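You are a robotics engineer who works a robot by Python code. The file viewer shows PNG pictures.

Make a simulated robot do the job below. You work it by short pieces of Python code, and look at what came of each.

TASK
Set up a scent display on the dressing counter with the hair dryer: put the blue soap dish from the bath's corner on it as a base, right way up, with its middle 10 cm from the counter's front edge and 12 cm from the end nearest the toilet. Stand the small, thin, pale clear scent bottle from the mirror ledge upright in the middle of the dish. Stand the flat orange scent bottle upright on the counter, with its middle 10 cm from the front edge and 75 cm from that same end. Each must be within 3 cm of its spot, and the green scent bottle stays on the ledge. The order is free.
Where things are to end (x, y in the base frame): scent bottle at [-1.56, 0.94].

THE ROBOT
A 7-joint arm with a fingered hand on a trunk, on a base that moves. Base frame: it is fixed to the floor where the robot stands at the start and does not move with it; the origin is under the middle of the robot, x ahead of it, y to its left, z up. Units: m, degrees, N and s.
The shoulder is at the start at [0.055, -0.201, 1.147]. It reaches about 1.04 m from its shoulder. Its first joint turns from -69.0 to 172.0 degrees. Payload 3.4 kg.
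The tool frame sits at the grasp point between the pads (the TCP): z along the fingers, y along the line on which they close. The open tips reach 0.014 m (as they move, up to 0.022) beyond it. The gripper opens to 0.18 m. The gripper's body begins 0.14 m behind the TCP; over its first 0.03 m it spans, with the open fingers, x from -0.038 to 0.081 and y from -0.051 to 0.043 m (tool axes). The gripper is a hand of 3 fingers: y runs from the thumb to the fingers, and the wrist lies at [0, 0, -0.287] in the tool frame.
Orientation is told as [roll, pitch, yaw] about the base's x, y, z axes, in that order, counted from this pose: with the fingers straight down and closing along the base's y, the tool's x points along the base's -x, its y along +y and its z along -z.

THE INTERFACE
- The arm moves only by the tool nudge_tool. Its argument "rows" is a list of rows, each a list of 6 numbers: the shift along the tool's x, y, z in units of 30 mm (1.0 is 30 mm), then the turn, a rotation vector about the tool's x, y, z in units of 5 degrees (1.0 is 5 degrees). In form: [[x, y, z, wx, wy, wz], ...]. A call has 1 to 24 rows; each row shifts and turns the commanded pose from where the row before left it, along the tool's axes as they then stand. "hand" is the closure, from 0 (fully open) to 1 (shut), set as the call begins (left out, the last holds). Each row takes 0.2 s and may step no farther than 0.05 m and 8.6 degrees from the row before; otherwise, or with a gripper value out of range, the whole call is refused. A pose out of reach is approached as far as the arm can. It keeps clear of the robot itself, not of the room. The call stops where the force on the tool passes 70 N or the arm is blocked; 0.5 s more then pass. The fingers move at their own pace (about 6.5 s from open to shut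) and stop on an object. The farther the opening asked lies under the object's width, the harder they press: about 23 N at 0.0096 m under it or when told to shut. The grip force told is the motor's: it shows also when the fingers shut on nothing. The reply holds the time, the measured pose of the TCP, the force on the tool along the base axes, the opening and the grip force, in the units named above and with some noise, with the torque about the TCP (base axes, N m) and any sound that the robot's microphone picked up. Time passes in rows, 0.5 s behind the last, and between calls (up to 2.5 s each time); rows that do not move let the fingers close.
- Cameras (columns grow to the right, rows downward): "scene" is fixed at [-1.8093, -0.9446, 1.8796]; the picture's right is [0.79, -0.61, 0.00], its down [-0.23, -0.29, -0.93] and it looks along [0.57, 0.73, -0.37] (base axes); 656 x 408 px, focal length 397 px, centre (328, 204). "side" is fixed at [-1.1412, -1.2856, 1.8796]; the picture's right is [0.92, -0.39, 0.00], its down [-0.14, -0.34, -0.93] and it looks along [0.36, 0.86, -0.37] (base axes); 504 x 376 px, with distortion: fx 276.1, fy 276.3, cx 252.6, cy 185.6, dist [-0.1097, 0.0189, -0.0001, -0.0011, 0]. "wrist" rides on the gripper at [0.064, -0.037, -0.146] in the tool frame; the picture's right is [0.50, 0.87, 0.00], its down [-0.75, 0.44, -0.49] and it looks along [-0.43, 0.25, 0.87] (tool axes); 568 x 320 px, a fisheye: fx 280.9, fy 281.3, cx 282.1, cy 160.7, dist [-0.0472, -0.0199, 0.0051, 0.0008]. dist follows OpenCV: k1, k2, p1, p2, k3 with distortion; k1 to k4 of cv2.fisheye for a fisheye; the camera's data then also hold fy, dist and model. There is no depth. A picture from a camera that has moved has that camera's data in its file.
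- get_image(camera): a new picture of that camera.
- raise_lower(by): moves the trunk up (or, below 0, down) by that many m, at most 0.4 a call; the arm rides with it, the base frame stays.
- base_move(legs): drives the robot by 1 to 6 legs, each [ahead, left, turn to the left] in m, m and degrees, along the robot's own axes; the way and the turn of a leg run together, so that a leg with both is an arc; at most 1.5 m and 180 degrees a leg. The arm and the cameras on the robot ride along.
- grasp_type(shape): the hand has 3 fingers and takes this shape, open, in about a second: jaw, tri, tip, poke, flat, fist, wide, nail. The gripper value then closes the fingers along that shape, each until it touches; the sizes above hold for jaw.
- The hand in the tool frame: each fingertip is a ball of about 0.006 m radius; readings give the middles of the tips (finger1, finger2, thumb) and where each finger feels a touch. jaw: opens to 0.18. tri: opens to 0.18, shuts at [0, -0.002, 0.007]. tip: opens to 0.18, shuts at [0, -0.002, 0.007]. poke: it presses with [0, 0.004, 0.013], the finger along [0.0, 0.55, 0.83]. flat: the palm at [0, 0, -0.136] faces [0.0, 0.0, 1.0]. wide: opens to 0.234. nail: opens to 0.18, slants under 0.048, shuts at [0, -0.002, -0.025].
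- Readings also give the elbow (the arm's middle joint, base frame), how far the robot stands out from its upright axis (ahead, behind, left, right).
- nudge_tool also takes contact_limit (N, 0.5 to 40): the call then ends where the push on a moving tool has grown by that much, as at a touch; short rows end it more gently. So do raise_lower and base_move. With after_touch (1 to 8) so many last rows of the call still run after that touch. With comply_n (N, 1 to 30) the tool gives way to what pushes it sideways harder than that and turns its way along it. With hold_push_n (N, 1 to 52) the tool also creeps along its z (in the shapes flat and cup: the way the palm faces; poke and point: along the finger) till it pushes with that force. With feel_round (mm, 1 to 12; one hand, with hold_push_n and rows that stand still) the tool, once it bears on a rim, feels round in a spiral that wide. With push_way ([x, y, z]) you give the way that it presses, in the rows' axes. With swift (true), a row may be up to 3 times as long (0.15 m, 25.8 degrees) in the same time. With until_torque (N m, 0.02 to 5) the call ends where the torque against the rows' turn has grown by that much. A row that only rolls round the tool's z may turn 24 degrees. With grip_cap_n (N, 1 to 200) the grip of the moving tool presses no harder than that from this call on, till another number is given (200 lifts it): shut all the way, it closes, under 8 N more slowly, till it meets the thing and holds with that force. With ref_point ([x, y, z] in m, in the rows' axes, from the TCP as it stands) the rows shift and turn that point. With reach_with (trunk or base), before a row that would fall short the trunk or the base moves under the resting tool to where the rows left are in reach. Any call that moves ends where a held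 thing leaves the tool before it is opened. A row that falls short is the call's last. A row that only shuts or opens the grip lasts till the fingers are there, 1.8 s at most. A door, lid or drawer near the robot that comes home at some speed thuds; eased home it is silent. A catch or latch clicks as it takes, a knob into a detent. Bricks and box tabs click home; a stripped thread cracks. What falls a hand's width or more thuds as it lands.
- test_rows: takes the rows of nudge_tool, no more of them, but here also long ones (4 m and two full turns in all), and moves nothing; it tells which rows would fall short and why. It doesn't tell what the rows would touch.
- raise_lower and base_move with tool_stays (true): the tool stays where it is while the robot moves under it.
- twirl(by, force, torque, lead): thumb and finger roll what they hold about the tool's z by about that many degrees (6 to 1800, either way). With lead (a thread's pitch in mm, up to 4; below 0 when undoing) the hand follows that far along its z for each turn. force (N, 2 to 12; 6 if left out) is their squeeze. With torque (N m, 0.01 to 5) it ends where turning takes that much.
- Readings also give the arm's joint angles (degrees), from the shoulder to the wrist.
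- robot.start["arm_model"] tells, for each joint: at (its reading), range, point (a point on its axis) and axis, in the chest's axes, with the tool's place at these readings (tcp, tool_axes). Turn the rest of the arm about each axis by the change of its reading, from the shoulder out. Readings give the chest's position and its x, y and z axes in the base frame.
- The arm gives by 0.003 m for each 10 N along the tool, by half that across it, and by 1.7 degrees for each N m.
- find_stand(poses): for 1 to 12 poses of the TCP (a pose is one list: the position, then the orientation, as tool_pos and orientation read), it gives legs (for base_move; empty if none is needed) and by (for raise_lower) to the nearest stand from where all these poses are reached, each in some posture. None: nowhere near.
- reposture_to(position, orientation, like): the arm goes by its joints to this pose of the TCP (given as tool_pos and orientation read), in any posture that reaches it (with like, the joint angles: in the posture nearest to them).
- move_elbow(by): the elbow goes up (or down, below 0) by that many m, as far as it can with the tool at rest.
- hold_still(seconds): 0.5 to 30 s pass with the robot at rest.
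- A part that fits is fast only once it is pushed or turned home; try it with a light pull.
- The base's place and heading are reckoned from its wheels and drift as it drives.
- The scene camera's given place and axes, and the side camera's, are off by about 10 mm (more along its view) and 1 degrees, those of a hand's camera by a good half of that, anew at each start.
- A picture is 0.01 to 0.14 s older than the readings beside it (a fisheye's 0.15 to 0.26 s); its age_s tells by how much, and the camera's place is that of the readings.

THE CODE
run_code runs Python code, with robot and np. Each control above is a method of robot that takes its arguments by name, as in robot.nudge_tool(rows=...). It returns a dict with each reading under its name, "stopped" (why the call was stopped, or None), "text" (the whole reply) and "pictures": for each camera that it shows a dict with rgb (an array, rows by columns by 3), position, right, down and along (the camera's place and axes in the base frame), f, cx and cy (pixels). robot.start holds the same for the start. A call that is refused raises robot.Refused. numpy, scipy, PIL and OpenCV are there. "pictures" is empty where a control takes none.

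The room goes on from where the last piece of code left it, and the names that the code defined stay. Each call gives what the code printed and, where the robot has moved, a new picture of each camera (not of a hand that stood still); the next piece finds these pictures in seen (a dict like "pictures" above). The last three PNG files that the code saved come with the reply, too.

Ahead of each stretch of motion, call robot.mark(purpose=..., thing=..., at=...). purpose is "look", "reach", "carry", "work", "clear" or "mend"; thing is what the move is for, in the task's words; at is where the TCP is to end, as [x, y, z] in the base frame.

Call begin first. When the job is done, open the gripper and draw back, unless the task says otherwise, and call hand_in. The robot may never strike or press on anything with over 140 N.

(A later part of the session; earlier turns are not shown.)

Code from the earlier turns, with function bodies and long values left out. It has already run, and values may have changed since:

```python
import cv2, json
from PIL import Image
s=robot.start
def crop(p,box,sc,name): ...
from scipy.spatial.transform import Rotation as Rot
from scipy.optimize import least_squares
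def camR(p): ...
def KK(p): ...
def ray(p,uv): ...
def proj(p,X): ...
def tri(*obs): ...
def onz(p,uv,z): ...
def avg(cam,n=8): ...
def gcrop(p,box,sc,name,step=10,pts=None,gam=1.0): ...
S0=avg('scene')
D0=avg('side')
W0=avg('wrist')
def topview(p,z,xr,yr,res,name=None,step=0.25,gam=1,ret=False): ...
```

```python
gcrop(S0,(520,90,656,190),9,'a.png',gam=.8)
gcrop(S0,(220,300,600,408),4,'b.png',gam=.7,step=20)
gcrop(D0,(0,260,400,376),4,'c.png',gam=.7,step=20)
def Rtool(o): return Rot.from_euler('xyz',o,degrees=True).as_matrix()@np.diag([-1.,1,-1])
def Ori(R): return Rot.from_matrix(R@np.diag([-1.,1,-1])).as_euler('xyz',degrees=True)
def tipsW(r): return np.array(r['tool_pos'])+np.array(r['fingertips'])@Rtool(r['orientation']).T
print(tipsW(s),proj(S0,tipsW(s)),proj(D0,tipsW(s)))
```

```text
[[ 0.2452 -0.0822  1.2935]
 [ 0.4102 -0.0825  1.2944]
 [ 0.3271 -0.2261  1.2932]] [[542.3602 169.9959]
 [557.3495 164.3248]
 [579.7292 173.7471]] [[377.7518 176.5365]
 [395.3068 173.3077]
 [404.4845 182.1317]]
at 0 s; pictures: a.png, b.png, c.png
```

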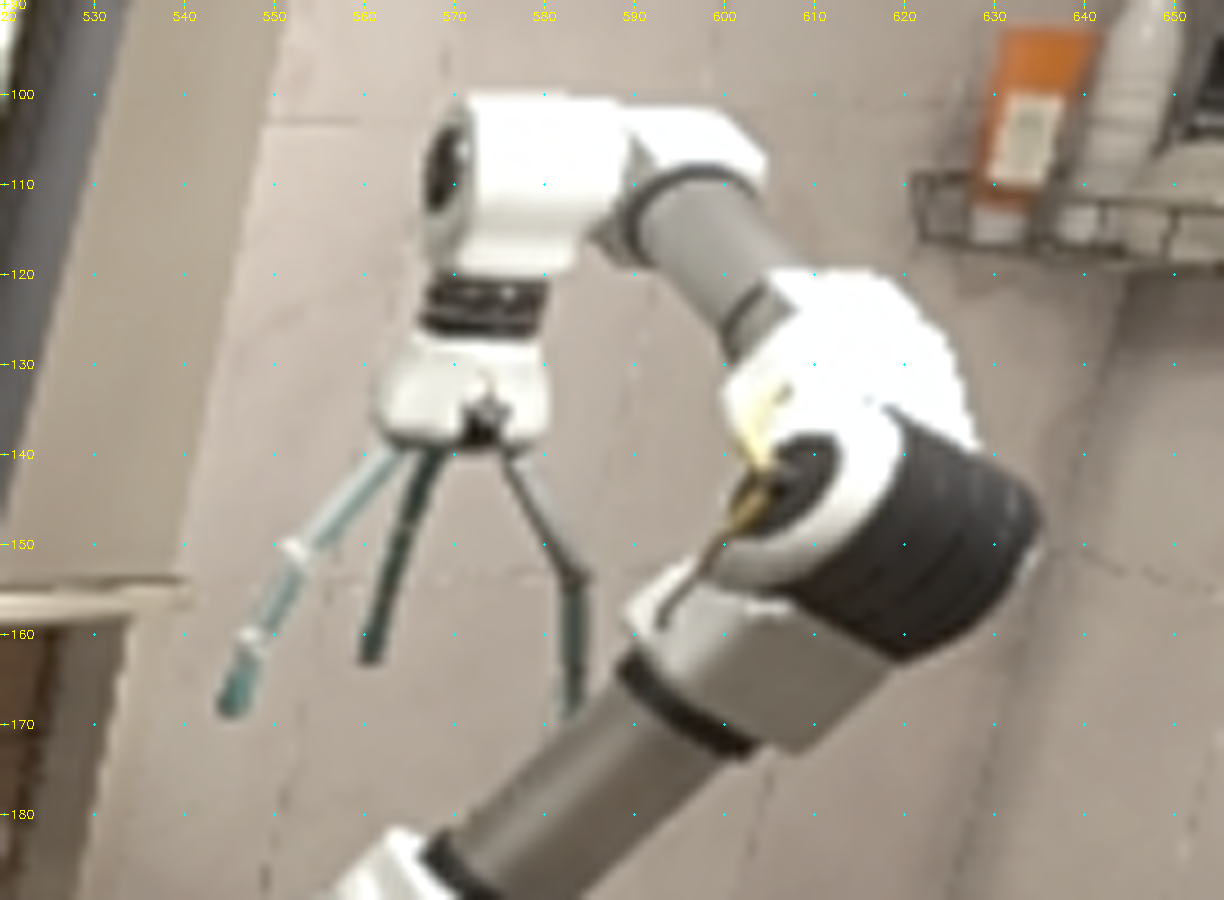

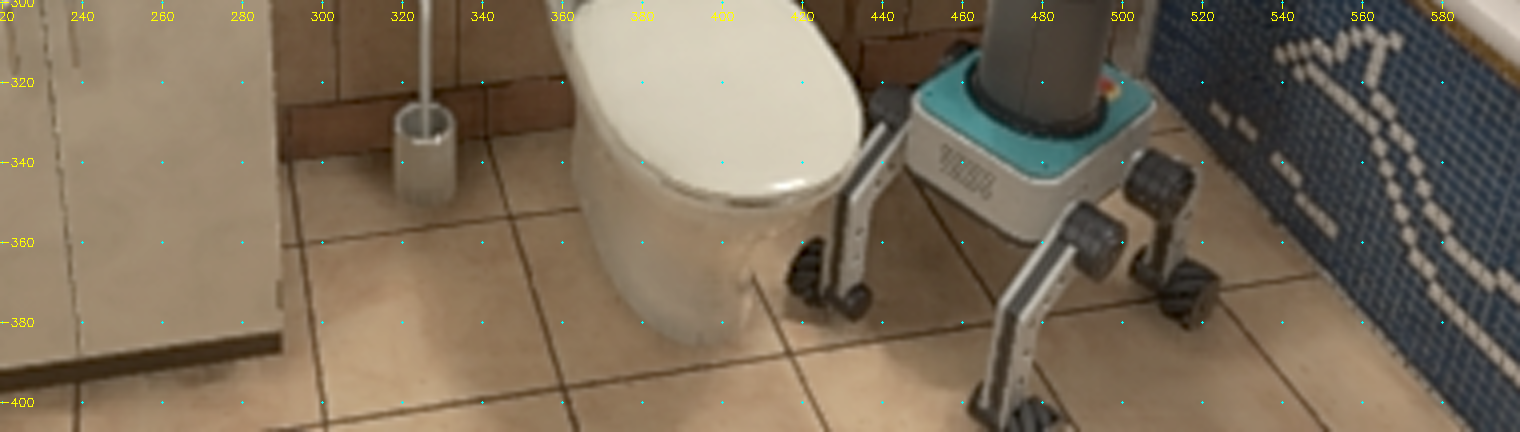

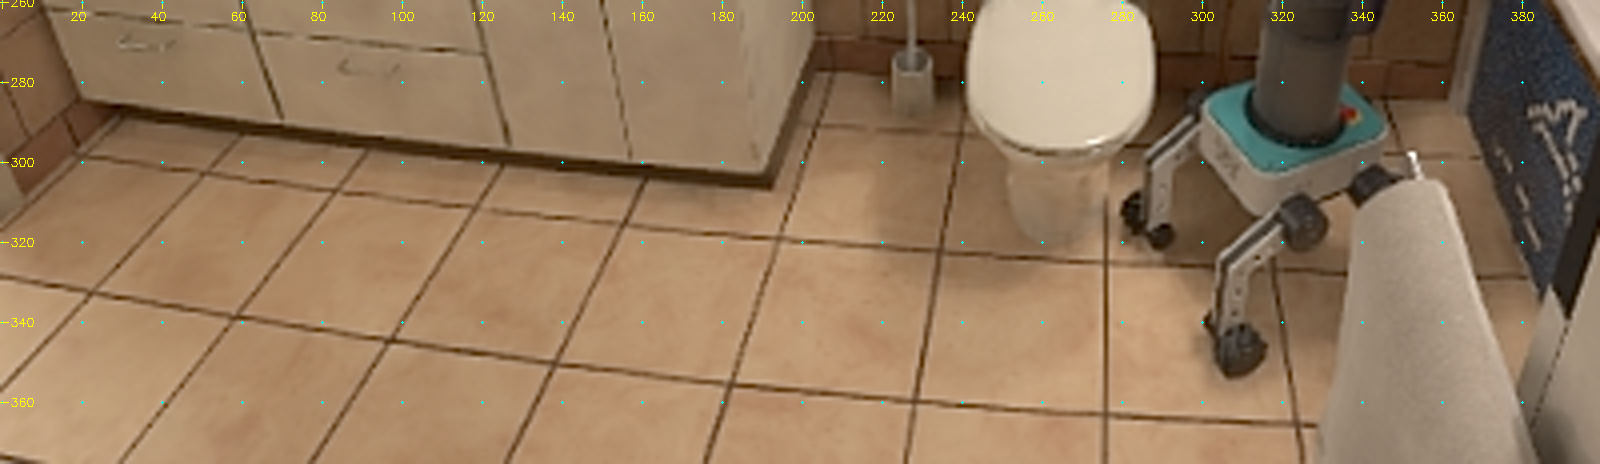

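```python
def adj(p,x):
    q=dict(p);R=camR(p)@Rot.from_rotvec(x[:3]).as_matrix().T
    q['right'],q['down'],q['along']=R;q['position']=np.array(p['position'])+x[3:6];return q
gD={(0,0):(275.8,324.8),(-1,0):(234.8,322),(-2,0):(194.2,319),(-3,0):(155.6,315.4),(-4,0):(118.5,311.3),(-5,0):(83.3,307.2),(-6,0):(50.6,302.8),(1,0):(318.3,326.8),(0,-1):(275.8,362.8),(1,-1):(323.4,365.3),(-1,-1):(228.4,359.6),(-2,-1):(182.2,355.4),(-3,-1):(138.2,350.4),(-4,-1):(97,344.8),(-5,-1):(58.4,338.7),(-6,-1):(22.5,333),(-2,1):(202.8,291),(-1,1):(239.5,292.8)}
gS={(0,0):(417,387.7),(-1,0):(360,396.3),(-2,0):(300.5,405.3),(-1,1):(346.9,354),(-2,1):(294.5,360.6)}
gW={(2,0):(274,20.3)}
pts={'corner front':((288,277),(181.5,233.5),None),'corner back':((281,233),(198,204.5),None),'cloth fl':((196.3,283),(127,228.5),None),'cloth fr':((238,279),(151.3,230),None),'cloth br':((238,259),(159.7,218),None),'btn':((178.5,255.3),(126.7,210.3),None),'display':((162.5,256.7),(118,210),None),'tb':((206.6,242.5),(142,204.8),None),
'pale cap':((432.7,142.3),(304.3,150),None),'pale base':((431.7,154.7),(304,159.5),None),'orange base':((446.8,155),(315,160.4),None),'orange top':((447.6,144.2),(315.4,152.5),None),'green cap':((496.2,135.5),(355.3,148.3),None),'green label':((496,147.3),(354.8,157.3),(481,304)),'ledge left':((365.3,164.5),(249,162),None),'tube cap':((477.7,151.6),(338,159.4),(542,241.6)),'socket':((422.6,198.3),(300.4,190.6),(530.6,136.6)),'razor':((406.8,157),(283.3,159.2),None),'dish':((540.1,253.4),(390,242.3),(264.8,154))}
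names=list(pts)
X0=np.array([tri((S0,pts[n][0]),(D0,pts[n][1]))[0] for n in names])
T=tipsW(s)
def res(x):
    S=adj(S0,x[:6]);D=adj(D0,x[6:12]);W=adj(W0,x[12:18]);ox,oy,a,pt=x[18:22];X=x[22:].reshape(-1,3)
    u=np.array([np.cos(a),np.sin(a),0]);v=np.array([-np.sin(a),np.cos(a),0]);o=np.array([ox,oy,0])
    r=[x[:3]/.012,x[3:6]/.012,x[6:9]/.012,x[9:12]/.012,x[12:15]/.007,x[15:18]/.005]
    for C,g in((S,gS),(D,gD),(W,gW)):
        for (i,j),uv in g.items(): r.append((proj(C,o+pt*(i*u+j*v))-uv)/.5)
    for k,n in enumerate(names):
        for C,uv in zip((S,D,W),pts[n]):
            if uv: r.append((proj(C,X[k])-uv)/(.5 if C is not W else 1.5))
    r+= [(proj(S,T[0])-(545.2,167.8))/.5,(proj(S,T[1])-(560.7,162.3))/.5,(proj(D,T[0])-(375.8,175.8))/.5]
    return np.concatenate(r)
sol=least_squares(res,np.r_[np.zeros(18),-.33,.15,np.radians(-27),.333,X0.ravel()]);x=sol.x
print(sol.cost,len(sol.fun));print(x[:18].reshape(3,6),x[18:22],np.degrees(x[20]))
xS,xD=x[:6].copy(),x[6:12].copy()
S1,D1,W1=adj(S0,xS),adj(D0,xD),adj(W0,x[12:18])
A=x[20];U=np.array([np.cos(A),np.sin(A),0]);V=np.array([-np.sin(A),np.cos(A),0]);Z=np.array([0,0,1.]);RM=np.array([U,V,Z])
for n,X in zip(names,x[22:].reshape(-1,3)): print(n,X,RM@X)
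print('target',RM@[-1.56,.94,0])
print(proj(W1,T),proj(W0,T))
```

```text
6.668595558012597 156
[[-0.0062  0.0035  0.0044  0.0011  0.005  -0.0005]
 [-0.004  -0.0016 -0.0041  0.0024 -0.0024 -0.0001]
 [ 0.0042  0.001   0.0029 -0.0018  0.0025  0.0025]] [-0.3187  0.1317 -0.4784  0.3433] -27.410711072703638
corner front [-0.9374  0.5088  0.8102] [-1.0664  0.0201  0.8102]
corner back [-0.718   0.933   0.8189] [-1.0669  0.4978  0.8189]
cloth fl [-1.3168  0.7246  0.8153] [-1.5026  0.0371  0.8153]
cloth fr [-1.1426  0.6375  0.8135] [-1.3078  0.0399  0.8135]
cloth br [-1.0632  0.7999  0.8214] [-1.3121  0.2207  0.8214]
btn [-1.3132  0.9734  0.8534] [-1.6138  0.2596  0.8534]
display [-1.3834  1.0099  0.8527] [-1.693   0.2596  0.8527]
tb [-1.1834  0.9003  0.9161] [-1.465   0.2544  0.9161]
pale cap [0.0549 0.4818 1.3463] [-0.173   0.453   1.3463]
pale base [0.0588 0.4827 1.2707] [-0.17    0.4556  1.2707]
orange base [0.1231 0.4244 1.2713] [-0.0861  0.4334  1.2713]
orange top [0.1225 0.427  1.3349] [-0.0878  0.4355  1.3349]
green cap [0.4032 0.2963 1.3724] [0.2215 0.4487 1.3724]
green label [0.4012 0.285  1.3036] [0.225  0.4378 1.3036]
ledge left [-0.367   0.5926  1.2638] [-0.5986  0.3571  1.2638]
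tube cap [0.2589 0.3134 1.2935] [0.0855 0.3974 1.2935]
socket [0.0797 0.5341 0.9773] [-0.1751  0.5108  0.9773]
razor [-0.101   0.5326  1.2741] [-0.3348  0.4263  1.2741]
dish [0.6778 0.0169 0.6094] [0.594  0.327  0.6094]
target [-1.8176  0.1163  0.    ]
[[412.5881  73.3825]
 [277.2212 249.6946]
 [140.8263  73.0428]] [[419.8579  74.515 ]
 [282.4014 252.0231]
 [144.3586  73.2483]]
at 0 s; pictures: none, as the robot has not moved
```

```python
def toroom(p):
    q=dict(p)
    for k in('position','right','down','along'): q[k]=RM@np.array(p[k])
    return q
SR,DR,WR=toroom(S1),toroom(D1),toroom(W1)
print(SR['position'],DR['position'],WR['position'])
a=topview(SR,0.43,(-1.3,1.0),(-.8,.7),0.003,ret=True,step=.2);b=topview(DR,0.43,(-1.3,1.0),(-.8,.7),0.003,ret=True,step=.2)
Image.fromarray(np.hstack([a,b])).save('a.png')
a=topview(SR,0.82,(-.5,1.0),(-.5,.7),0.003,ret=True,step=.2);b=topview(DR,0.82,(-.5,1.0),(-.5,.7),0.003,ret=True,step=.2);c=topview(WR,0.82,(-.5,1.0),(-.5,.7),0.003,ret=True,step=.2)
Image.fromarray(np.hstack([a,b,c])).save('b.png')
gcrop(S0,(360,30,560,170),4,'t1.png',step=20);gcrop(D0,(245,65,405,177),5,'t2.png',step=20)
Image.fromarray(np.hstack([np.array(Image.open('t1.png')),np.array(Image.open('t2.png'))])).save('c.png')
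import os;os.remove('t1.png');os.remove('t2.png')
```

```text
[-1.1726 -1.6666  1.8791] [-0.418  -1.6676  1.8795] [ 0.3083 -0.0265  1.4485]
at 0 s; pictures: a.png, b.png, c.png
```

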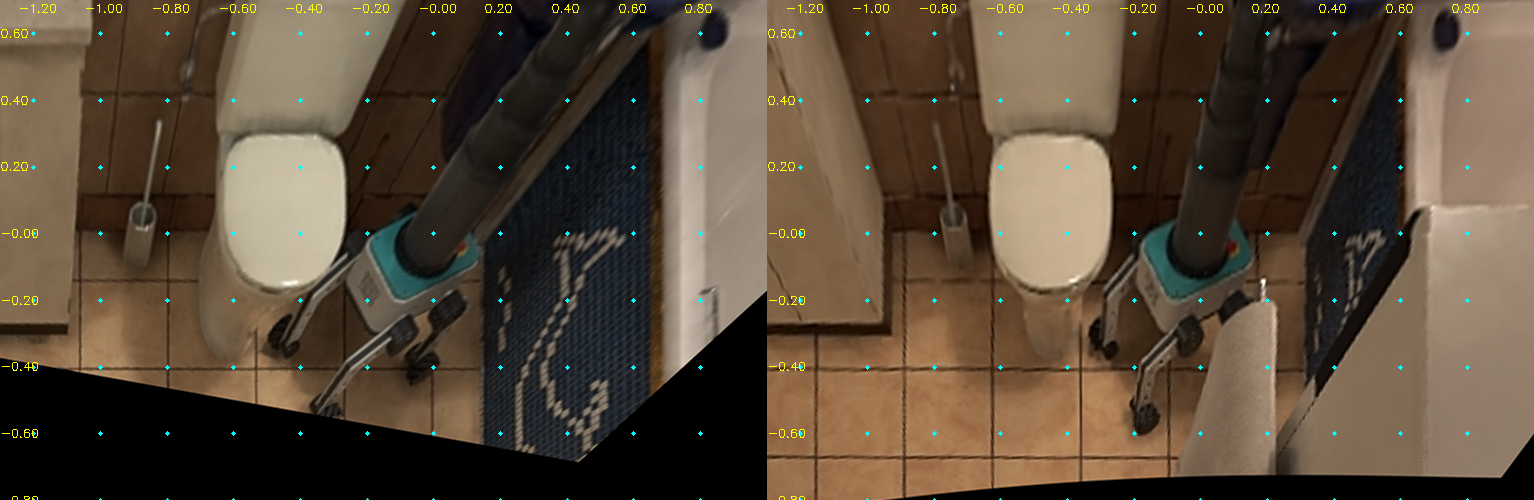

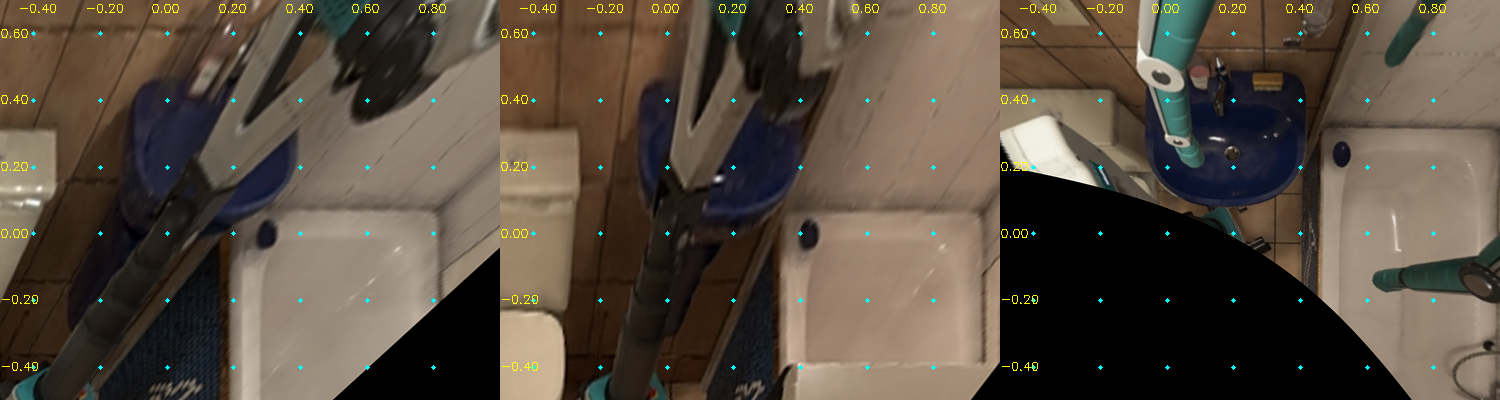

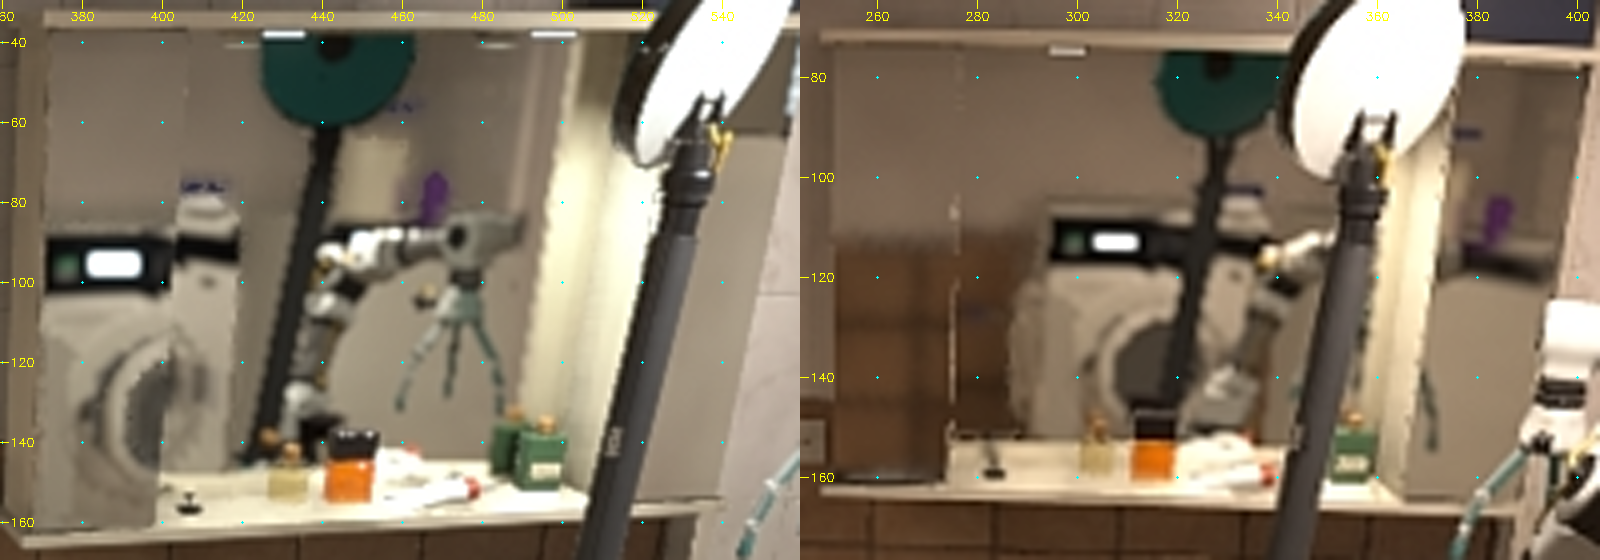

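```python
def mirror(p,vm):
    q=dict(p);M=np.diag([1,-1,1.])
    for k in('right','down','along'): q[k]=M@p[k]
    q['position']=M@p['position']+[0,2*vm,0];return q
print(tri((mirror(SR,.375),(387.8,95.4)),(mirror(DR,.495),(307.7,113))))
for z in (1.4,1.5,1.55,1.6,1.65): print(z,onz(DR,(405,279),z),onz(DR,(463,375),z),onz(mirror(DR,.495),(294.7,108),z))
for z in (1.0,1.1,1.2,1.3): print('towel',z,onz(DR,(352.5,298),z),onz(DR,(339,311),z),onz(DR,(329,375),z))
# mirror plane from fingertips
TR=T@RM.T
for vm in(.48,.49,.5,.51): print(vm,proj(mirror(SR,vm),TR).round(1).tolist())
print('head',tri((SR,(538,42)),(DR,(360,80))),tri((SR,(533,76)),(DR,(357,104))))
print('top board',tri((SR,(369,35)),(DR,(249,72))))
am=s['arm_model']
AT=np.array(am['at']);PT=np.array(am['point']);AX=np.array(am['axis']);AX/=np.linalg.norm(AX,axis=1)[:,None];RG=np.array(am['range'])
def fk(q):
    R=np.eye(3);t=np.zeros(3);ps=[]
    for i in range(7):
        ps.append(R@PT[i]+t)
        Ri=Rot.from_rotvec(AX[i]*np.radians(q[i]-AT[i])).as_matrix()
        t=R@(PT[i]-Ri@PT[i])+t;R=R@Ri
    return R@np.array(am['tcp'])+t,R@np.array(am['tool_axes']).T,np.array(ps)
C=np.array(s['chest axes']).T;c0=np.array(s['chest position'])
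p,R,ps=fk(s['joint angles']);print(C@p+c0,C@R,ps@C.T+c0)
print(fk(np.zeros(7)))
```

```text
(array([ 0.0393, -1.1879,  1.4301]), [0.001, 0.001])
1.4 [-0.0606 -1.0905  1.4   ] [-0.0585 -1.3559  1.4   ] [-0.074  -2.0984  1.4   ]
1.5 [-0.1351 -1.2108  1.5   ] [-0.1334 -1.4209  1.5   ] [-0.1458 -1.1066  1.5   ]
1.55 [-0.1724 -1.271   1.55  ] [-0.1709 -1.4534  1.55  ] [-0.1816 -0.6107  1.55  ]
1.6 [-0.2097 -1.3312  1.6   ] [-0.2084 -1.4859  1.6   ] [-0.2175 -0.1148  1.6   ]
1.65 [-0.2469 -1.3914  1.65  ] [-0.2459 -1.5184  1.65  ] [-0.2533  0.3811  1.65  ]
towel 1.0 [-0.0508 -0.7415  1.    ] [-0.1248 -0.818   1.    ] [-0.21   -1.0967  1.    ]
towel 1.1 [-0.0926 -0.8468  1.1   ] [-0.1582 -0.9146  1.1   ] [-0.2336 -1.1616  1.1   ]
towel 1.2 [-0.1343 -0.9521  1.2   ] [-0.1915 -1.0112  1.2   ] [-0.2573 -1.2266  1.2   ]
towel 1.3 [-0.176  -1.0574  1.3   ] [-0.2248 -1.1078  1.3   ] [-0.2809 -1.2915  1.3   ]
0.48 [[461.3, 132.1], [486.1, 133.5], [472.9, 129.0]]
0.49 [[459.9, 131.6], [484.5, 132.9], [471.5, 128.4]]
0.5 [[458.6, 131.0], [483.0, 132.3], [470.1, 127.9]]
0.51 [[457.2, 130.4], [481.5, 131.7], [468.8, 127.4]]
head (array([0.0737, 0.0279, 1.8807]), [0.0025, 0.0025]) (array([0.0663, 0.0091, 1.7427]), [0.0009, 0.0009])
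top board (array([-0.5991,  0.3759,  1.9156]), [0.001, 0.001])
[ 0.3261 -0.1255  1.303 ] [[-1.      0.0021  0.0025]
 [ 0.0021  1.     -0.0009]
 [-0.0025 -0.0007 -1.    ]] [[ 0.0548 -0.1256  1.1473]
 [ 0.0548 -0.2006  1.1473]
 [ 0.0638 -0.2633  1.2438]
 [ 0.1083 -0.3903  1.4792]
 [ 0.1953 -0.3318  1.5337]
 [ 0.3254 -0.1254  1.5902]
 [ 0.3255 -0.1254  1.5352]]
(array([ 0.0196, -0.2669, -1.0259]), array([[ 0.0004,  1.    ,  0.002 ],
       [ 1.    , -0.0005, -0.0036],
       [-0.0036,  0.0021, -1.    ]]), array([[ 0.0174, -0.1217,  0.0008],
       [ 0.0174, -0.1967,  0.0011],
       [ 0.0176, -0.1971, -0.1144],
       [ 0.0503, -0.1982, -0.3836],
       [ 0.0184, -0.1986, -0.4973],
       [ 0.0189, -0.2657, -0.7386],
       [ 0.019 , -0.266 , -0.7936]]))
at 0 s; pictures: none, as the robot has not moved
```

```python
def onv(p,uv,v):
    o,d=ray(p,uv);return o+d*(v-o[1])/d[1]
print('ceil',onv(DR,(250,37),.51),onv(DR,(150,39.5),.51))
zc=onv(DR,(250,37),.51)[2]
print('lamp',onz(DR,(392,17),zc),onz(DR,(483,14),zc), onv(DR,(435,37),-.55))
print('head top',onv(SR,(550,13),.03),onv(DR,(368,59),.03))
a=topview(WR,0.61,(.45,.75),(.18,.48),0.0006,ret=True,step=.05,gam=.7);b=topview(SR,0.61,(.45,.75),(.18,.48),0.0006,ret=True,step=.05,gam=.7);c=topview(DR,0.61,(.45,.75),(.18,.48),0.0006,ret=True,step=.05,gam=.7)
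Image.fromarray(np.hstack([a,b,c])).save('a.png')
def Rz(a): return Rot.from_euler('z',a,degrees=True).as_matrix()
def Rroom(yaw,tilt=0): # tool in room axes; yaw 0: y along +v ; tilt>0: fingers point toward the wall
    return Rot.from_euler('x',tilt,degrees=True).as_matrix()@Rz(yaw)@np.diag([-1.,1,-1])
def chest_at(u,v,h,dz): return Rz(h)@(c0+[0,0,dz])+[u,v,0],Rz(h)@C
def iks(p,R,ch,n=40,seed=0,q0=None):
    cp,cR=ch;pl=cR.T@(np.array(p)-cp);Rl=cR.T@R;rng=np.random.default_rng(seed);out=[]
    mid=RG.mean(1);half=(RG[:,1]-RG[:,0])/2
    for k in range(n):
        qi=rng.uniform(RG[:,0],RG[:,1]) if q0 is None else np.clip(q0,RG[:,0]+.1,RG[:,1]-.1)
        def f(q):
            a,b,_=fk(q);return np.r_[(a-pl)*100,Rot.from_matrix(b@Rl.T).as_rotvec()*30,0.1*((q-mid)/half)**2]
        so=least_squares(f,qi,bounds=(RG[:,0],RG[:,1]),max_nfev=80)
        if np.linalg.norm(so.fun[:6])<.1 and not any(np.abs(so.x-o[0]).max()<25 for o in out):
            out.append((so.x,cR@fk(so.x)[2][3]+cp))
    return out
for yaw in (30,90):
    print('dish',yaw)
    for q,e in iks([.594,.327,.605],Rroom(yaw),chest_at(0,0,27.4,0),12): print(q.round(),e.round(2))
for st in [(-.1,-.48,180,.25),(-.1,-.36,135,.15),(.05,-.12,90,.2)]:
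  for yaw in (0,):
    print('ledge',st,yaw)
    for q,e in iks([-.172,.453,1.31],Rroom(yaw,12),chest_at(*st),12): print(q.round(),e.round(2))
```

```text
ceil [-0.6034  0.51    2.1618] [-1.3564  0.51    2.1639]
lamp [ 0.1095 -0.2576  2.1618] [ 0.4201 -0.4326  2.1618] [ 0.1708 -0.55    2.0447]
head top [0.1071 0.03   1.9991] [0.1075 0.03   1.9944]
dish 30
[ 78.   4. -98.  35. -94.  70. 121.] [0.46 0.02 1.02]
[ 70.   6. -86.  60.  66. -78. -38.] [ 0.45 -0.    0.98]
dish 90
[ 77.   4. -93.  35. -98.  71.  60.] [0.46 0.02 1.01]
[ 71.   6. -88.  60.  68. -77. -97.] [ 0.46 -0.    0.98]
ledge (-0.1, -0.48, 180, 0.25) 0
[ -13.  131. -109.   59.   39.   70.  157.] [-0.22  0.03  1.62]
[121.  63.  51.  39. -81. -98. -13.] [-0.29  0.07  1.48]
[  49.  122.  -66.   39.  -64.   85. -165.] [-0.05  0.06  1.54]
[ 60. 121. -56.  64.  98. -90.  39.] [-0.02  0.06  1.52]
[133.  56.  59.  64.  79.  88. 144.] [-0.3   0.05  1.52]
ledge (-0.1, -0.36, 135, 0.15) 0
[ 125.   -5.   92.   52. -111.  -95.   -5.] [-0.24  0.06  1.48]
[ -28.  134.   30.   53.  -61.   91. -145.] [0.06 0.14 1.51]
[-27. 131.  43.  75. 112. -93.  58.] [0.08 0.14 1.51]
[124.  -7.  83.  75.  71.  95. 153.] [-0.25  0.05  1.48]
ledge (0.05, -0.12, 90, 0.2) 0
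[ 125.  -10.  -94.   51.  -73.   95. -119.] [0.15 0.26 1.52]
[124.  -8. -86.  75. 104. -96.  84.] [0.17 0.27 1.52]
at 0 s; pictures: a.png
```

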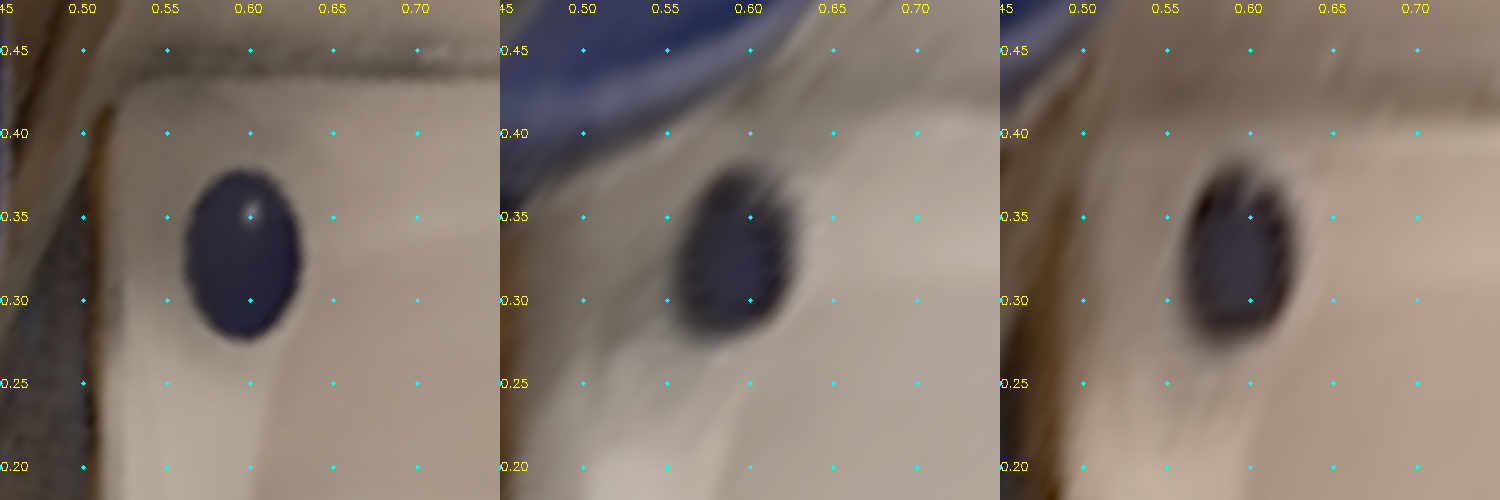

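```python
from scipy.spatial.transform import Slerp
from scipy.interpolate import CubicSpline
last=s
G={'R':RM.copy(),'t':np.zeros(3)}   # reckoned frame -> room
def r2b(p,R=None):
    pb=G['R'].T@(np.array(p,float)-G['t']);return pb if R is None else (pb,G['R'].T@R)
def pose(r=None):
    r=r or last;return G['R']@np.array(r['tool_pos'])+G['t'],G['R']@Rtool(r['orientation'])
def basepose(r=None):
    r=r or last;x,y,h=r['robot x, y, heading'];p=G['R']@[x,y,0]+G['t'];return np.array([p[0],p[1],h+np.degrees(np.arctan2(G['R'][1,0],G['R'][0,0]))])
def mkrows(way,R1=None,step=.035,ang=6.5,n=None,start=None,turn=(0,1)):
    p0,R0=start or pose();R1=R0 if R1 is None else R1
    W=np.vstack([p0,np.atleast_2d(way)])
    for _ in range(4):   # round the corners
        if len(W)>2:
            N=[W[0]]
            for i in range(len(W)-1):
                if i>0:N.append(.75*W[i]+.25*W[i+1])
                if i<len(W)-2:N.append(.25*W[i]+.75*W[i+1])
            W=np.array(N+[W[-1]])
    d=np.r_[0,np.cumsum(np.linalg.norm(np.diff(W,axis=0),axis=1))];rv=Rot.from_matrix(R1@R0.T).as_rotvec()
    n=n or max(2,int(np.ceil(1.25*max(d[-1]/step,np.degrees(np.linalg.norm(rv))/ang/(turn[1]-turn[0])))))
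    w=np.minimum(1,np.minimum(np.arange(n)+.7,n-1-np.arange(n)+.7)/max(1,n*.22));ss=np.cumsum(w)/w.sum()
    rows=[];p,R=p0,R0
    for t in ss:
        pn=np.array([np.interp(t*d[-1],d,W[:,k]) for k in range(3)]);Rn=Rot.from_rotvec(rv*np.clip((t-turn[0])/(turn[1]-turn[0]),0,1)).as_matrix()@R0
        rows.append(np.r_[R.T@(pn-p)/.03,np.degrees(Rot.from_matrix(R.T@Rn).as_rotvec())/5].tolist());p,R=pn,Rn
    return rows
def rep(r):
    global last;last=r;p,R=pose()
    print('stop',r['stopped'],'| room tcp',p,Ori(R).round(1),'base',basepose().round(3));print(r['text'])
    return r
rows=mkrows([[.595,.25,.95],[.595,.32,.72]],Rroom(90),n=24)
print(robot.test_rows(rows=rows)['text'])
def P6(p,R):
    pb,Rb=r2b(p,R);return list(map(float,pb))+list(map(float,Ori(Rb)))
print(robot.find_stand(poses=[P6([.595,.327,.6],Rroom(90)),P6([.595,.327,.75],Rroom(90))])['text'])
```

```text
would fall short: row 12, 13, 14, 15, 16, 17, 18, 19, 20, 21, 22, 24 (row 12: joint 2 at its end (1 is at the shoulder); short by 0.037 m and 3.0 degrees; another posture of the arm reaches the last pose; with reach_with the robot looks for a place from which the rows are in reach)
fingertips at the last pose, as now bent (base frame): [[0.595, -0.04, 0.715], [0.672, 0.107, 0.715], [0.761, -0.033, 0.715]]
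legs: []
by: -0.2
at 0 s; pictures: scene, wrist, side
```

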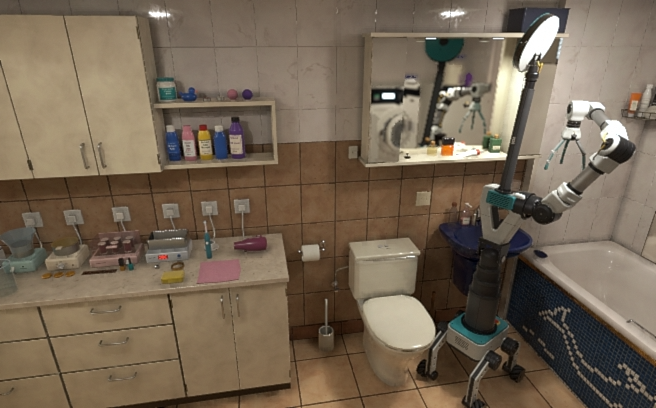

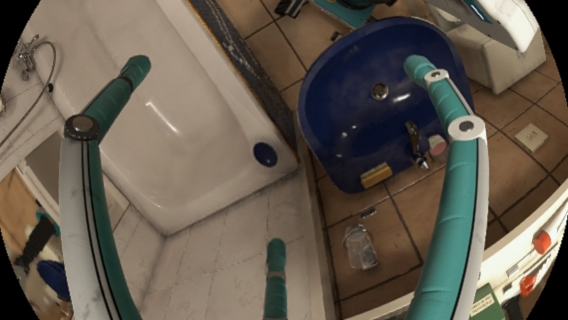

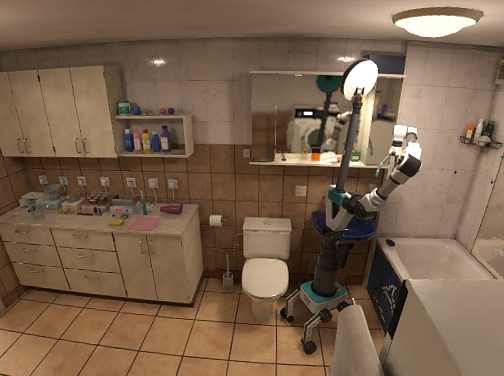

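```python
print(robot.test_rows(rows=mkrows([[.595,.25,.95],[.595,.327,.595]],Rroom(90),n=24))['text'])
def chest(r=None):
    r=r or last;return G['R']@np.array(r['chest position'])+G['t'],G['R']@np.array(r['chest axes']).T
pre=[.595,.27,.85]
(qd,e),=iks(pre,Rroom(90),chest(),1,q0=[77,4,-93,35,-98,71,60]);print(qd,e)
cp,cR=chest()
for t in np.linspace(0,1,9):
    a,b,ps=fk((1-t)*np.array(s['joint angles'])+t*qd);print(t,cR@a+cp,cR@ps[5]+cp,cR@ps[3]+cp)
```

```text
would fall short: row 10, 11, 12, 13, 14, 15, 16, 17, 18, 19, 20, 21, 22, 24 (row 10: joint 2 at its end (1 is at the shoulder); short by 0.008 m and 1.0 degrees; another posture of the arm reaches the last pose; with reach_with the robot looks for a place from which the rows are in reach)
fingertips at the last pose, as now bent (base frame): [[0.599, -0.034, 0.59], [0.675, 0.114, 0.59], [0.765, -0.026, 0.59]]
[100.7643  20.8086 -99.2637  66.11   -83.3575  84.397   72.0845] [ 0.519  -0.0774  1.1682]
0.0 [0.3473 0.0387 1.303 ] [0.3466 0.0385 1.5902] [ 0.2759 -0.2966  1.4792]
0.125 [ 0.4517 -0.0652  1.3196] [ 0.4341 -0.1424  1.5956] [ 0.2656 -0.4028  1.4139]
0.25 [ 0.5343 -0.1592  1.2712] [ 0.5124 -0.2955  1.523 ] [ 0.2757 -0.4715  1.3186]
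0.375 [ 0.5991 -0.1897  1.1711] [ 0.5929 -0.3661  1.3977] [ 0.3115 -0.4925  1.2152]
0.5 [ 0.641  -0.1367  1.0584] [ 0.6698 -0.3307  1.2683] [ 0.3687 -0.464   1.128 ]
0.625 [ 0.6496 -0.0221  0.9667] [ 0.721  -0.2046  1.1767] [ 0.4345 -0.3935  1.0763]
0.75 [0.6261 0.107  0.9047] [ 0.7239 -0.0317  1.1364] [ 0.4915 -0.2947  1.0694]
0.875 [0.5953 0.209  0.865 ] [0.6746 0.138  1.1318] [ 0.5234 -0.1842  1.1043]
1.0 [0.5951 0.27   0.85  ] [0.5952 0.2699 1.1372] [ 0.519  -0.0774  1.1682]
at 0 s; pictures: scene, wrist, side
```

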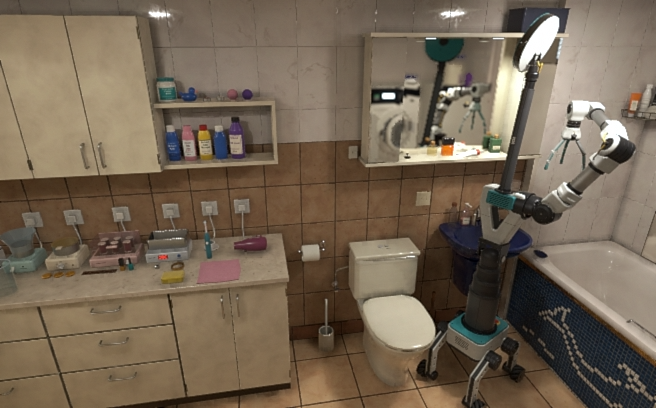

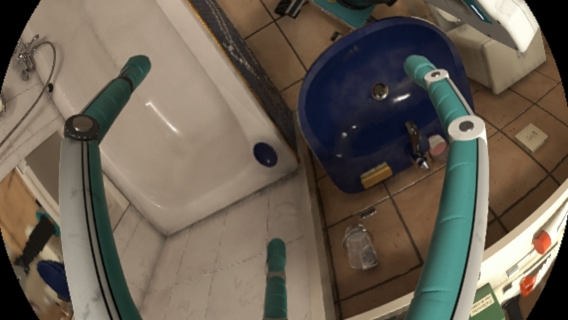

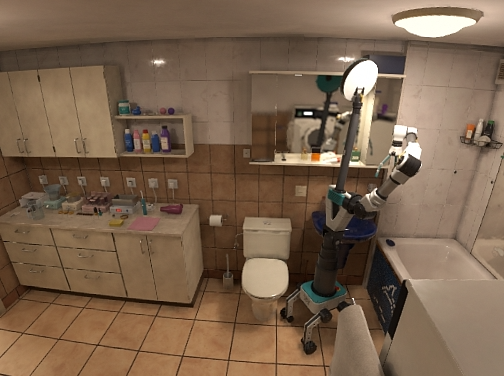

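```python
def mark(pur,thing,p): robot.mark(purpose=pur,thing=thing,at=[float(v) for v in r2b(p)])
mark('reach','blue soap dish',[.595,.327,.605])
p6=P6(pre,Rroom(90))
try:
    rep(robot.reposture_to(position=p6[:3],orientation=p6[3:],like=qd.tolist()))
except robot.Refused as e: print('refused',e)
```

```text
stop None | room tcp [0.5947 0.2703 0.8503] [ 0.1 -0.2 90. ] base [ 0.001  0.003 27.511]
time_s: 7.0
tool_pos: [0.6524, -0.0338, 0.8503]
orientation: [0.1, -0.2, 62.6]
ft_force: [-0.3, -1.2, -0.4]
moment: [-0.03, 0.02, 0.02]
gripper_width: 0.1799
grasp_force: 0.1
shape: jaw
fingertips: [[0.0823, 0.0484, 0.0075], [-0.0827, 0.0484, 0.0066], [0.0001, -0.0953, 0.0075]]
joint angles: [100.6, 21.1, -98.2, 67.3, -84.1, 84.8, 73.2]
elbow: [0.4261, -0.3092, 1.1685]
trunk travel left (down, up): [-0.255, 0.287]
robot x, y, heading: [0.0025, 0.0016, 0.1]
stands out: [0.75, 0.274, 0.27, 0.391]
chest position: [0.0408, -0.0031, 1.1489]
chest axes: [[0.9926, 0.0004, -0.1215], [0.0, 1.0, 0.0029], [0.1215, -0.0029, 0.9926]]
at 7 s; pictures: scene, wrist, side
```

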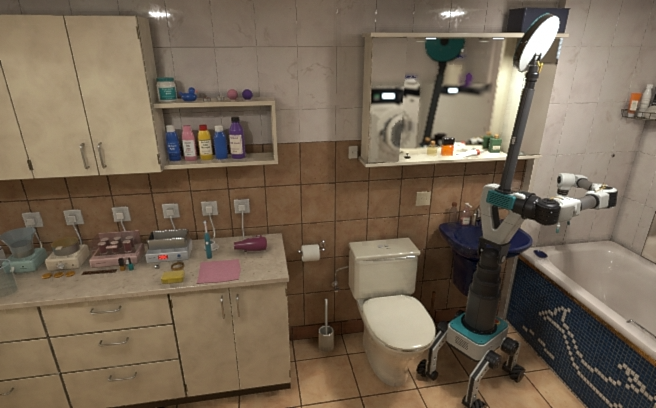

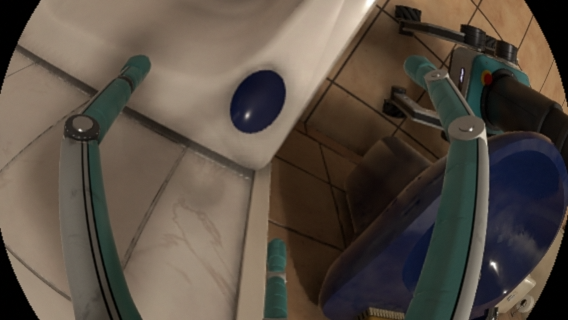

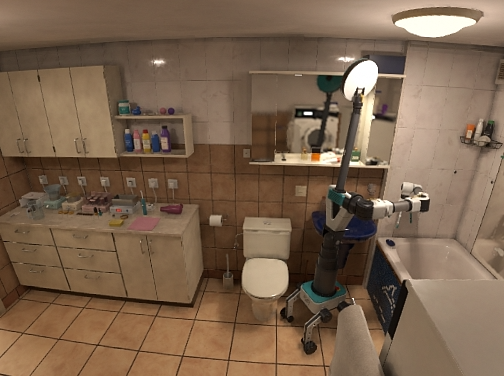

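```python
Wa=avg('wrist');Sa=avg('scene');Da=avg('side');ra=last
gcrop(Wa,(200,40,360,200),6,'a.png',gam=.5)
gcrop(Wa,(0,0,568,320),2.7,'b.png',gam=.6,step=20)
def multi(items,name,gam=.7,step=10):
    ims=[]
    for it in items:
        gcrop(it[0],it[1],it[2],'/tmp/_t.png',gam=gam,step=step,pts=it[3] if len(it)>3 else None);ims.append(np.array(Image.open('/tmp/_t.png')))
    H=max(i.shape[0] for i in ims);Image.fromarray(np.hstack([np.pad(i,((0,H-i.shape[0]),(0,4),(0,0))) for i in ims])).save(name)
multi([(W0,(110,45,160,95),8),(W0,(250,230,300,280),8),(W0,(395,45,445,95),8),(Sa,(530,205,590,265),7,proj(S1,tipsW(ra)))],'c.png')
```

```text
at 7 s; pictures: b.png, _t.png, c.png
```

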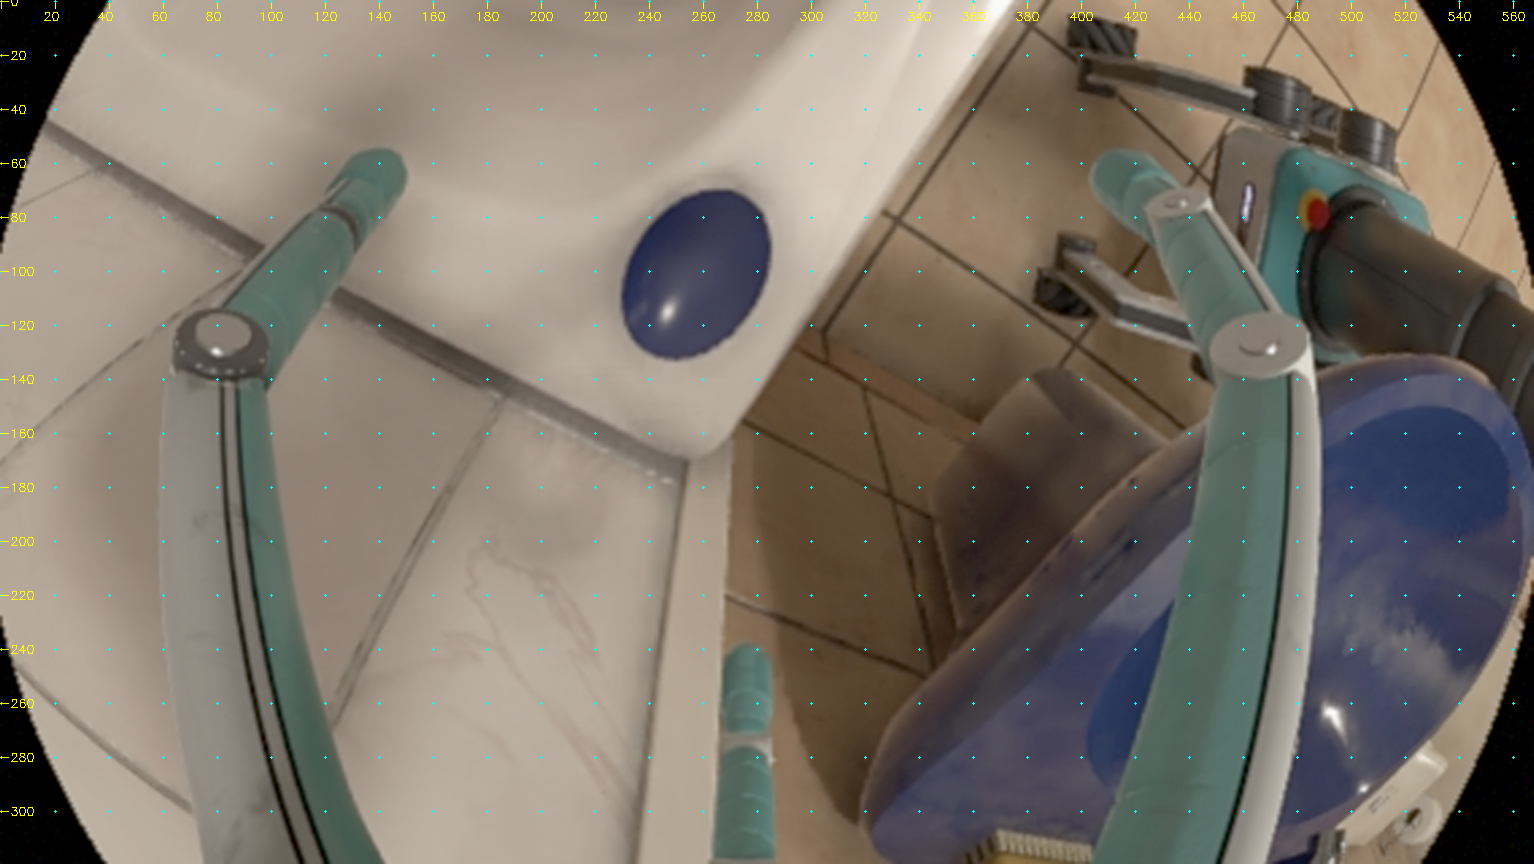

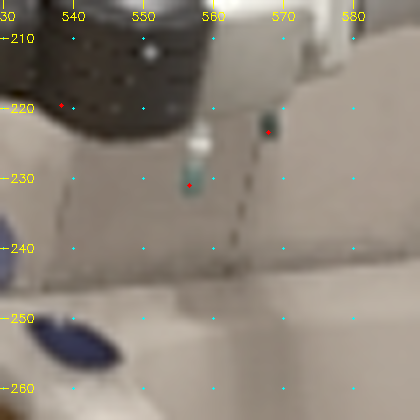

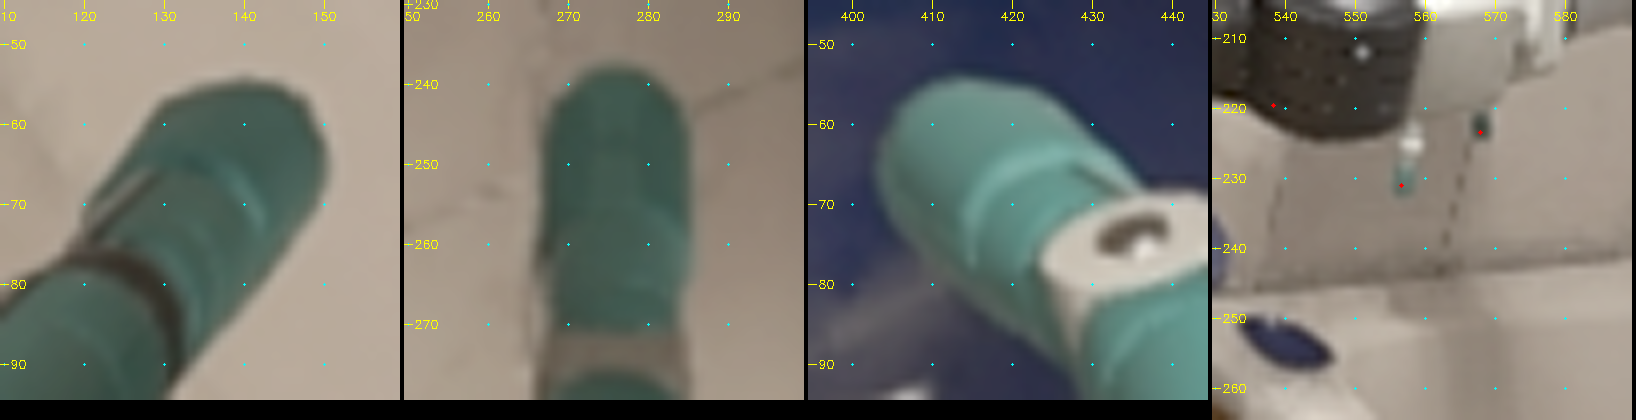

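```python
def gimg(p,box,sc,step=10,pts=None,gam=1.0):
    a=p['rgb']; x0,y0,x1,y1=box
    a=(255*(a/255.)**gam).astype(np.uint8)
    c=cv2.resize(a[y0:y1,x0:x1],None,fx=sc,fy=sc,interpolation=cv2.INTER_CUBIC).copy()
    for x in range((x0+step-1)//step*step,x1,step):
        X=int((x-x0+.5)*sc);cv2.line(c,(X,0),(X,8),(255,255,0),1);cv2.putText(c,str(x),(X-12,20),0,0.4,(255,255,0),1)
        for y in range((y0+step-1)//step*step,y1,step): cv2.circle(c,(X,int((y-y0+.5)*sc)),1,(0,255,255),-1)
    for y in range((y0+step-1)//step*step,y1,step):
        Y=int((y-y0+.5)*sc);cv2.line(c,(0,Y),(8,Y),(255,255,0),1);cv2.putText(c,str(y),(10,Y+4),0,0.4,(255,255,0),1)
    if pts is not None:
        for u,v in np.atleast_2d(pts): cv2.circle(c,(int((u-x0+.5)*sc),int((v-y0+.5)*sc)),2 if len(pts)<30 else 1,(255,0,0),-1)
    return c
def multi(items,name,gam=.7,step=10):
    ims=[gimg(it[0],it[1],it[2],gam=gam,step=step,pts=it[3] if len(it)>3 else None) for it in items]
    H=max(i.shape[0] for i in ims);Image.fromarray(np.hstack([np.pad(i,((0,H-i.shape[0]),(0,4),(0,0))) for i in ims])).save(name)
def adjw(p,x):
    q=dict(p);R0=camR(p);R=Rot.from_rotvec(x[:3]).as_matrix()@R0
    q['right'],q['down'],q['along']=R;q['position']=np.array(p['position'])+R0.T@x[3:6];return q
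from scipy.ndimage import map_coordinates
def outline(p,c,rmax,n=36,rmin=3,ch=0):
    g=p['rgb'][:,:,ch].astype(float);o=[]
    for a in np.linspace(0,2*np.pi,n,endpoint=False):
        r=np.arange(rmin,rmax,.1);f=map_coordinates(g,[c[1]+r*np.sin(a),c[0]+r*np.cos(a)],order=3);k=np.argmax(f[10:]-f[:-10])+5
        o.append([c[0]+r[k]*np.cos(a),c[1]+r[k]*np.sin(a)])
    return np.array(o)
o0=outline(W0,(264.8,154),17,rmin=9);oa=outline(Wa,(257.5,101),40,rmin=22)
gx=sol.x[18:22]
def fl(i,j): return np.array([gx[0],gx[1],0])+gx[3]*(i*U+j*V)
for ij in[(1,0),(2,0),(2,1),(1,-1),(2,-1),(0,0)]: print(ij,proj(Wa,fl(*ij)))
def ellres(p,o,e):
    X=np.array([onz(p,uv,e[2]) for uv in o])-e[:3];X=X@Rz(e[5]);return (np.hypot(X[:,0]/e[3],X[:,1]/e[4])-1)*.04/np.linalg.norm(p['position']-e[:3])*p['f']
def res2(x):
    W=adjw(W0,x[:6]);Wb=adjw(Wa,x[:6]);e=x[6:12]
    r=[x[:3]/.008,x[3:6]/.005,((proj(W,T)-[(414.3,65.3),(276,246.3),(139,65.7)])/1.).ravel(),(proj(W,fl(2,0))-(274,20.3))/1.2,(proj(Wb,fl(1,0))-(478,9))/1.5]
    r+=[ellres(toroom(W),o0,e)/.7,ellres(toroom(Wb),oa,e)/.7,(proj(SR,e[:3])-(540.1,253.2))/.5,(proj(DR,e[:3])-(390,242.2))/.5]
    for k,n in enumerate(['socket','tube cap']):
        for Cc,uv,sg in zip((S1,D1,W),pts[n],(.5,.5,1.)): r.append((proj(Cc,x[12+3*k:15+3*k])-uv)/sg)
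    return np.concatenate(r)
so=least_squares(res2,np.r_[np.zeros(6),.595,.327,.61,.035,.051,0,.08,.53,.98,.26,.31,1.29],loss='soft_l1');print(so.cost,so.x,so.fun[:16]);xW=so.x[:6].copy()
def Wc(p):
    q=adjw(p,xW)
    for k in('right','down','along'): q[k]=G['R']@q[k]
    q['position']=G['R']@q['position']+G['t'];return q
multi([(Wa,(200,40,330,190),5),(Sa,(520,235,570,275),14)],'a.png',gam=.5)
```

```text
(1, 0) [445.8224  62.3919]
(2, 0) [383.5854   8.6471]
(2, 1) [335.0304  82.1028]
(1, -1) [478.8284   5.6955]
(2, -1) [422.3417 -50.0969]
(0, 0) [486.5413 107.6656]
62.38917666824878 [-0.001  -0.0087  0.001   0.0027  0.0051  0.0012  0.5924  0.3294  0.6144
  0.0357  0.0515 -0.3364  0.0816  0.5362  0.9767  0.2623  0.3159  1.2925] [ -0.123   -1.0828   0.1255   0.5397   1.0233   0.2425  -0.4362   0.7182
   0.566    0.5006  -0.2447  -0.3132  -0.6729  -0.3646 -23.1954  35.0392]
at 7 s; pictures: a.png
```

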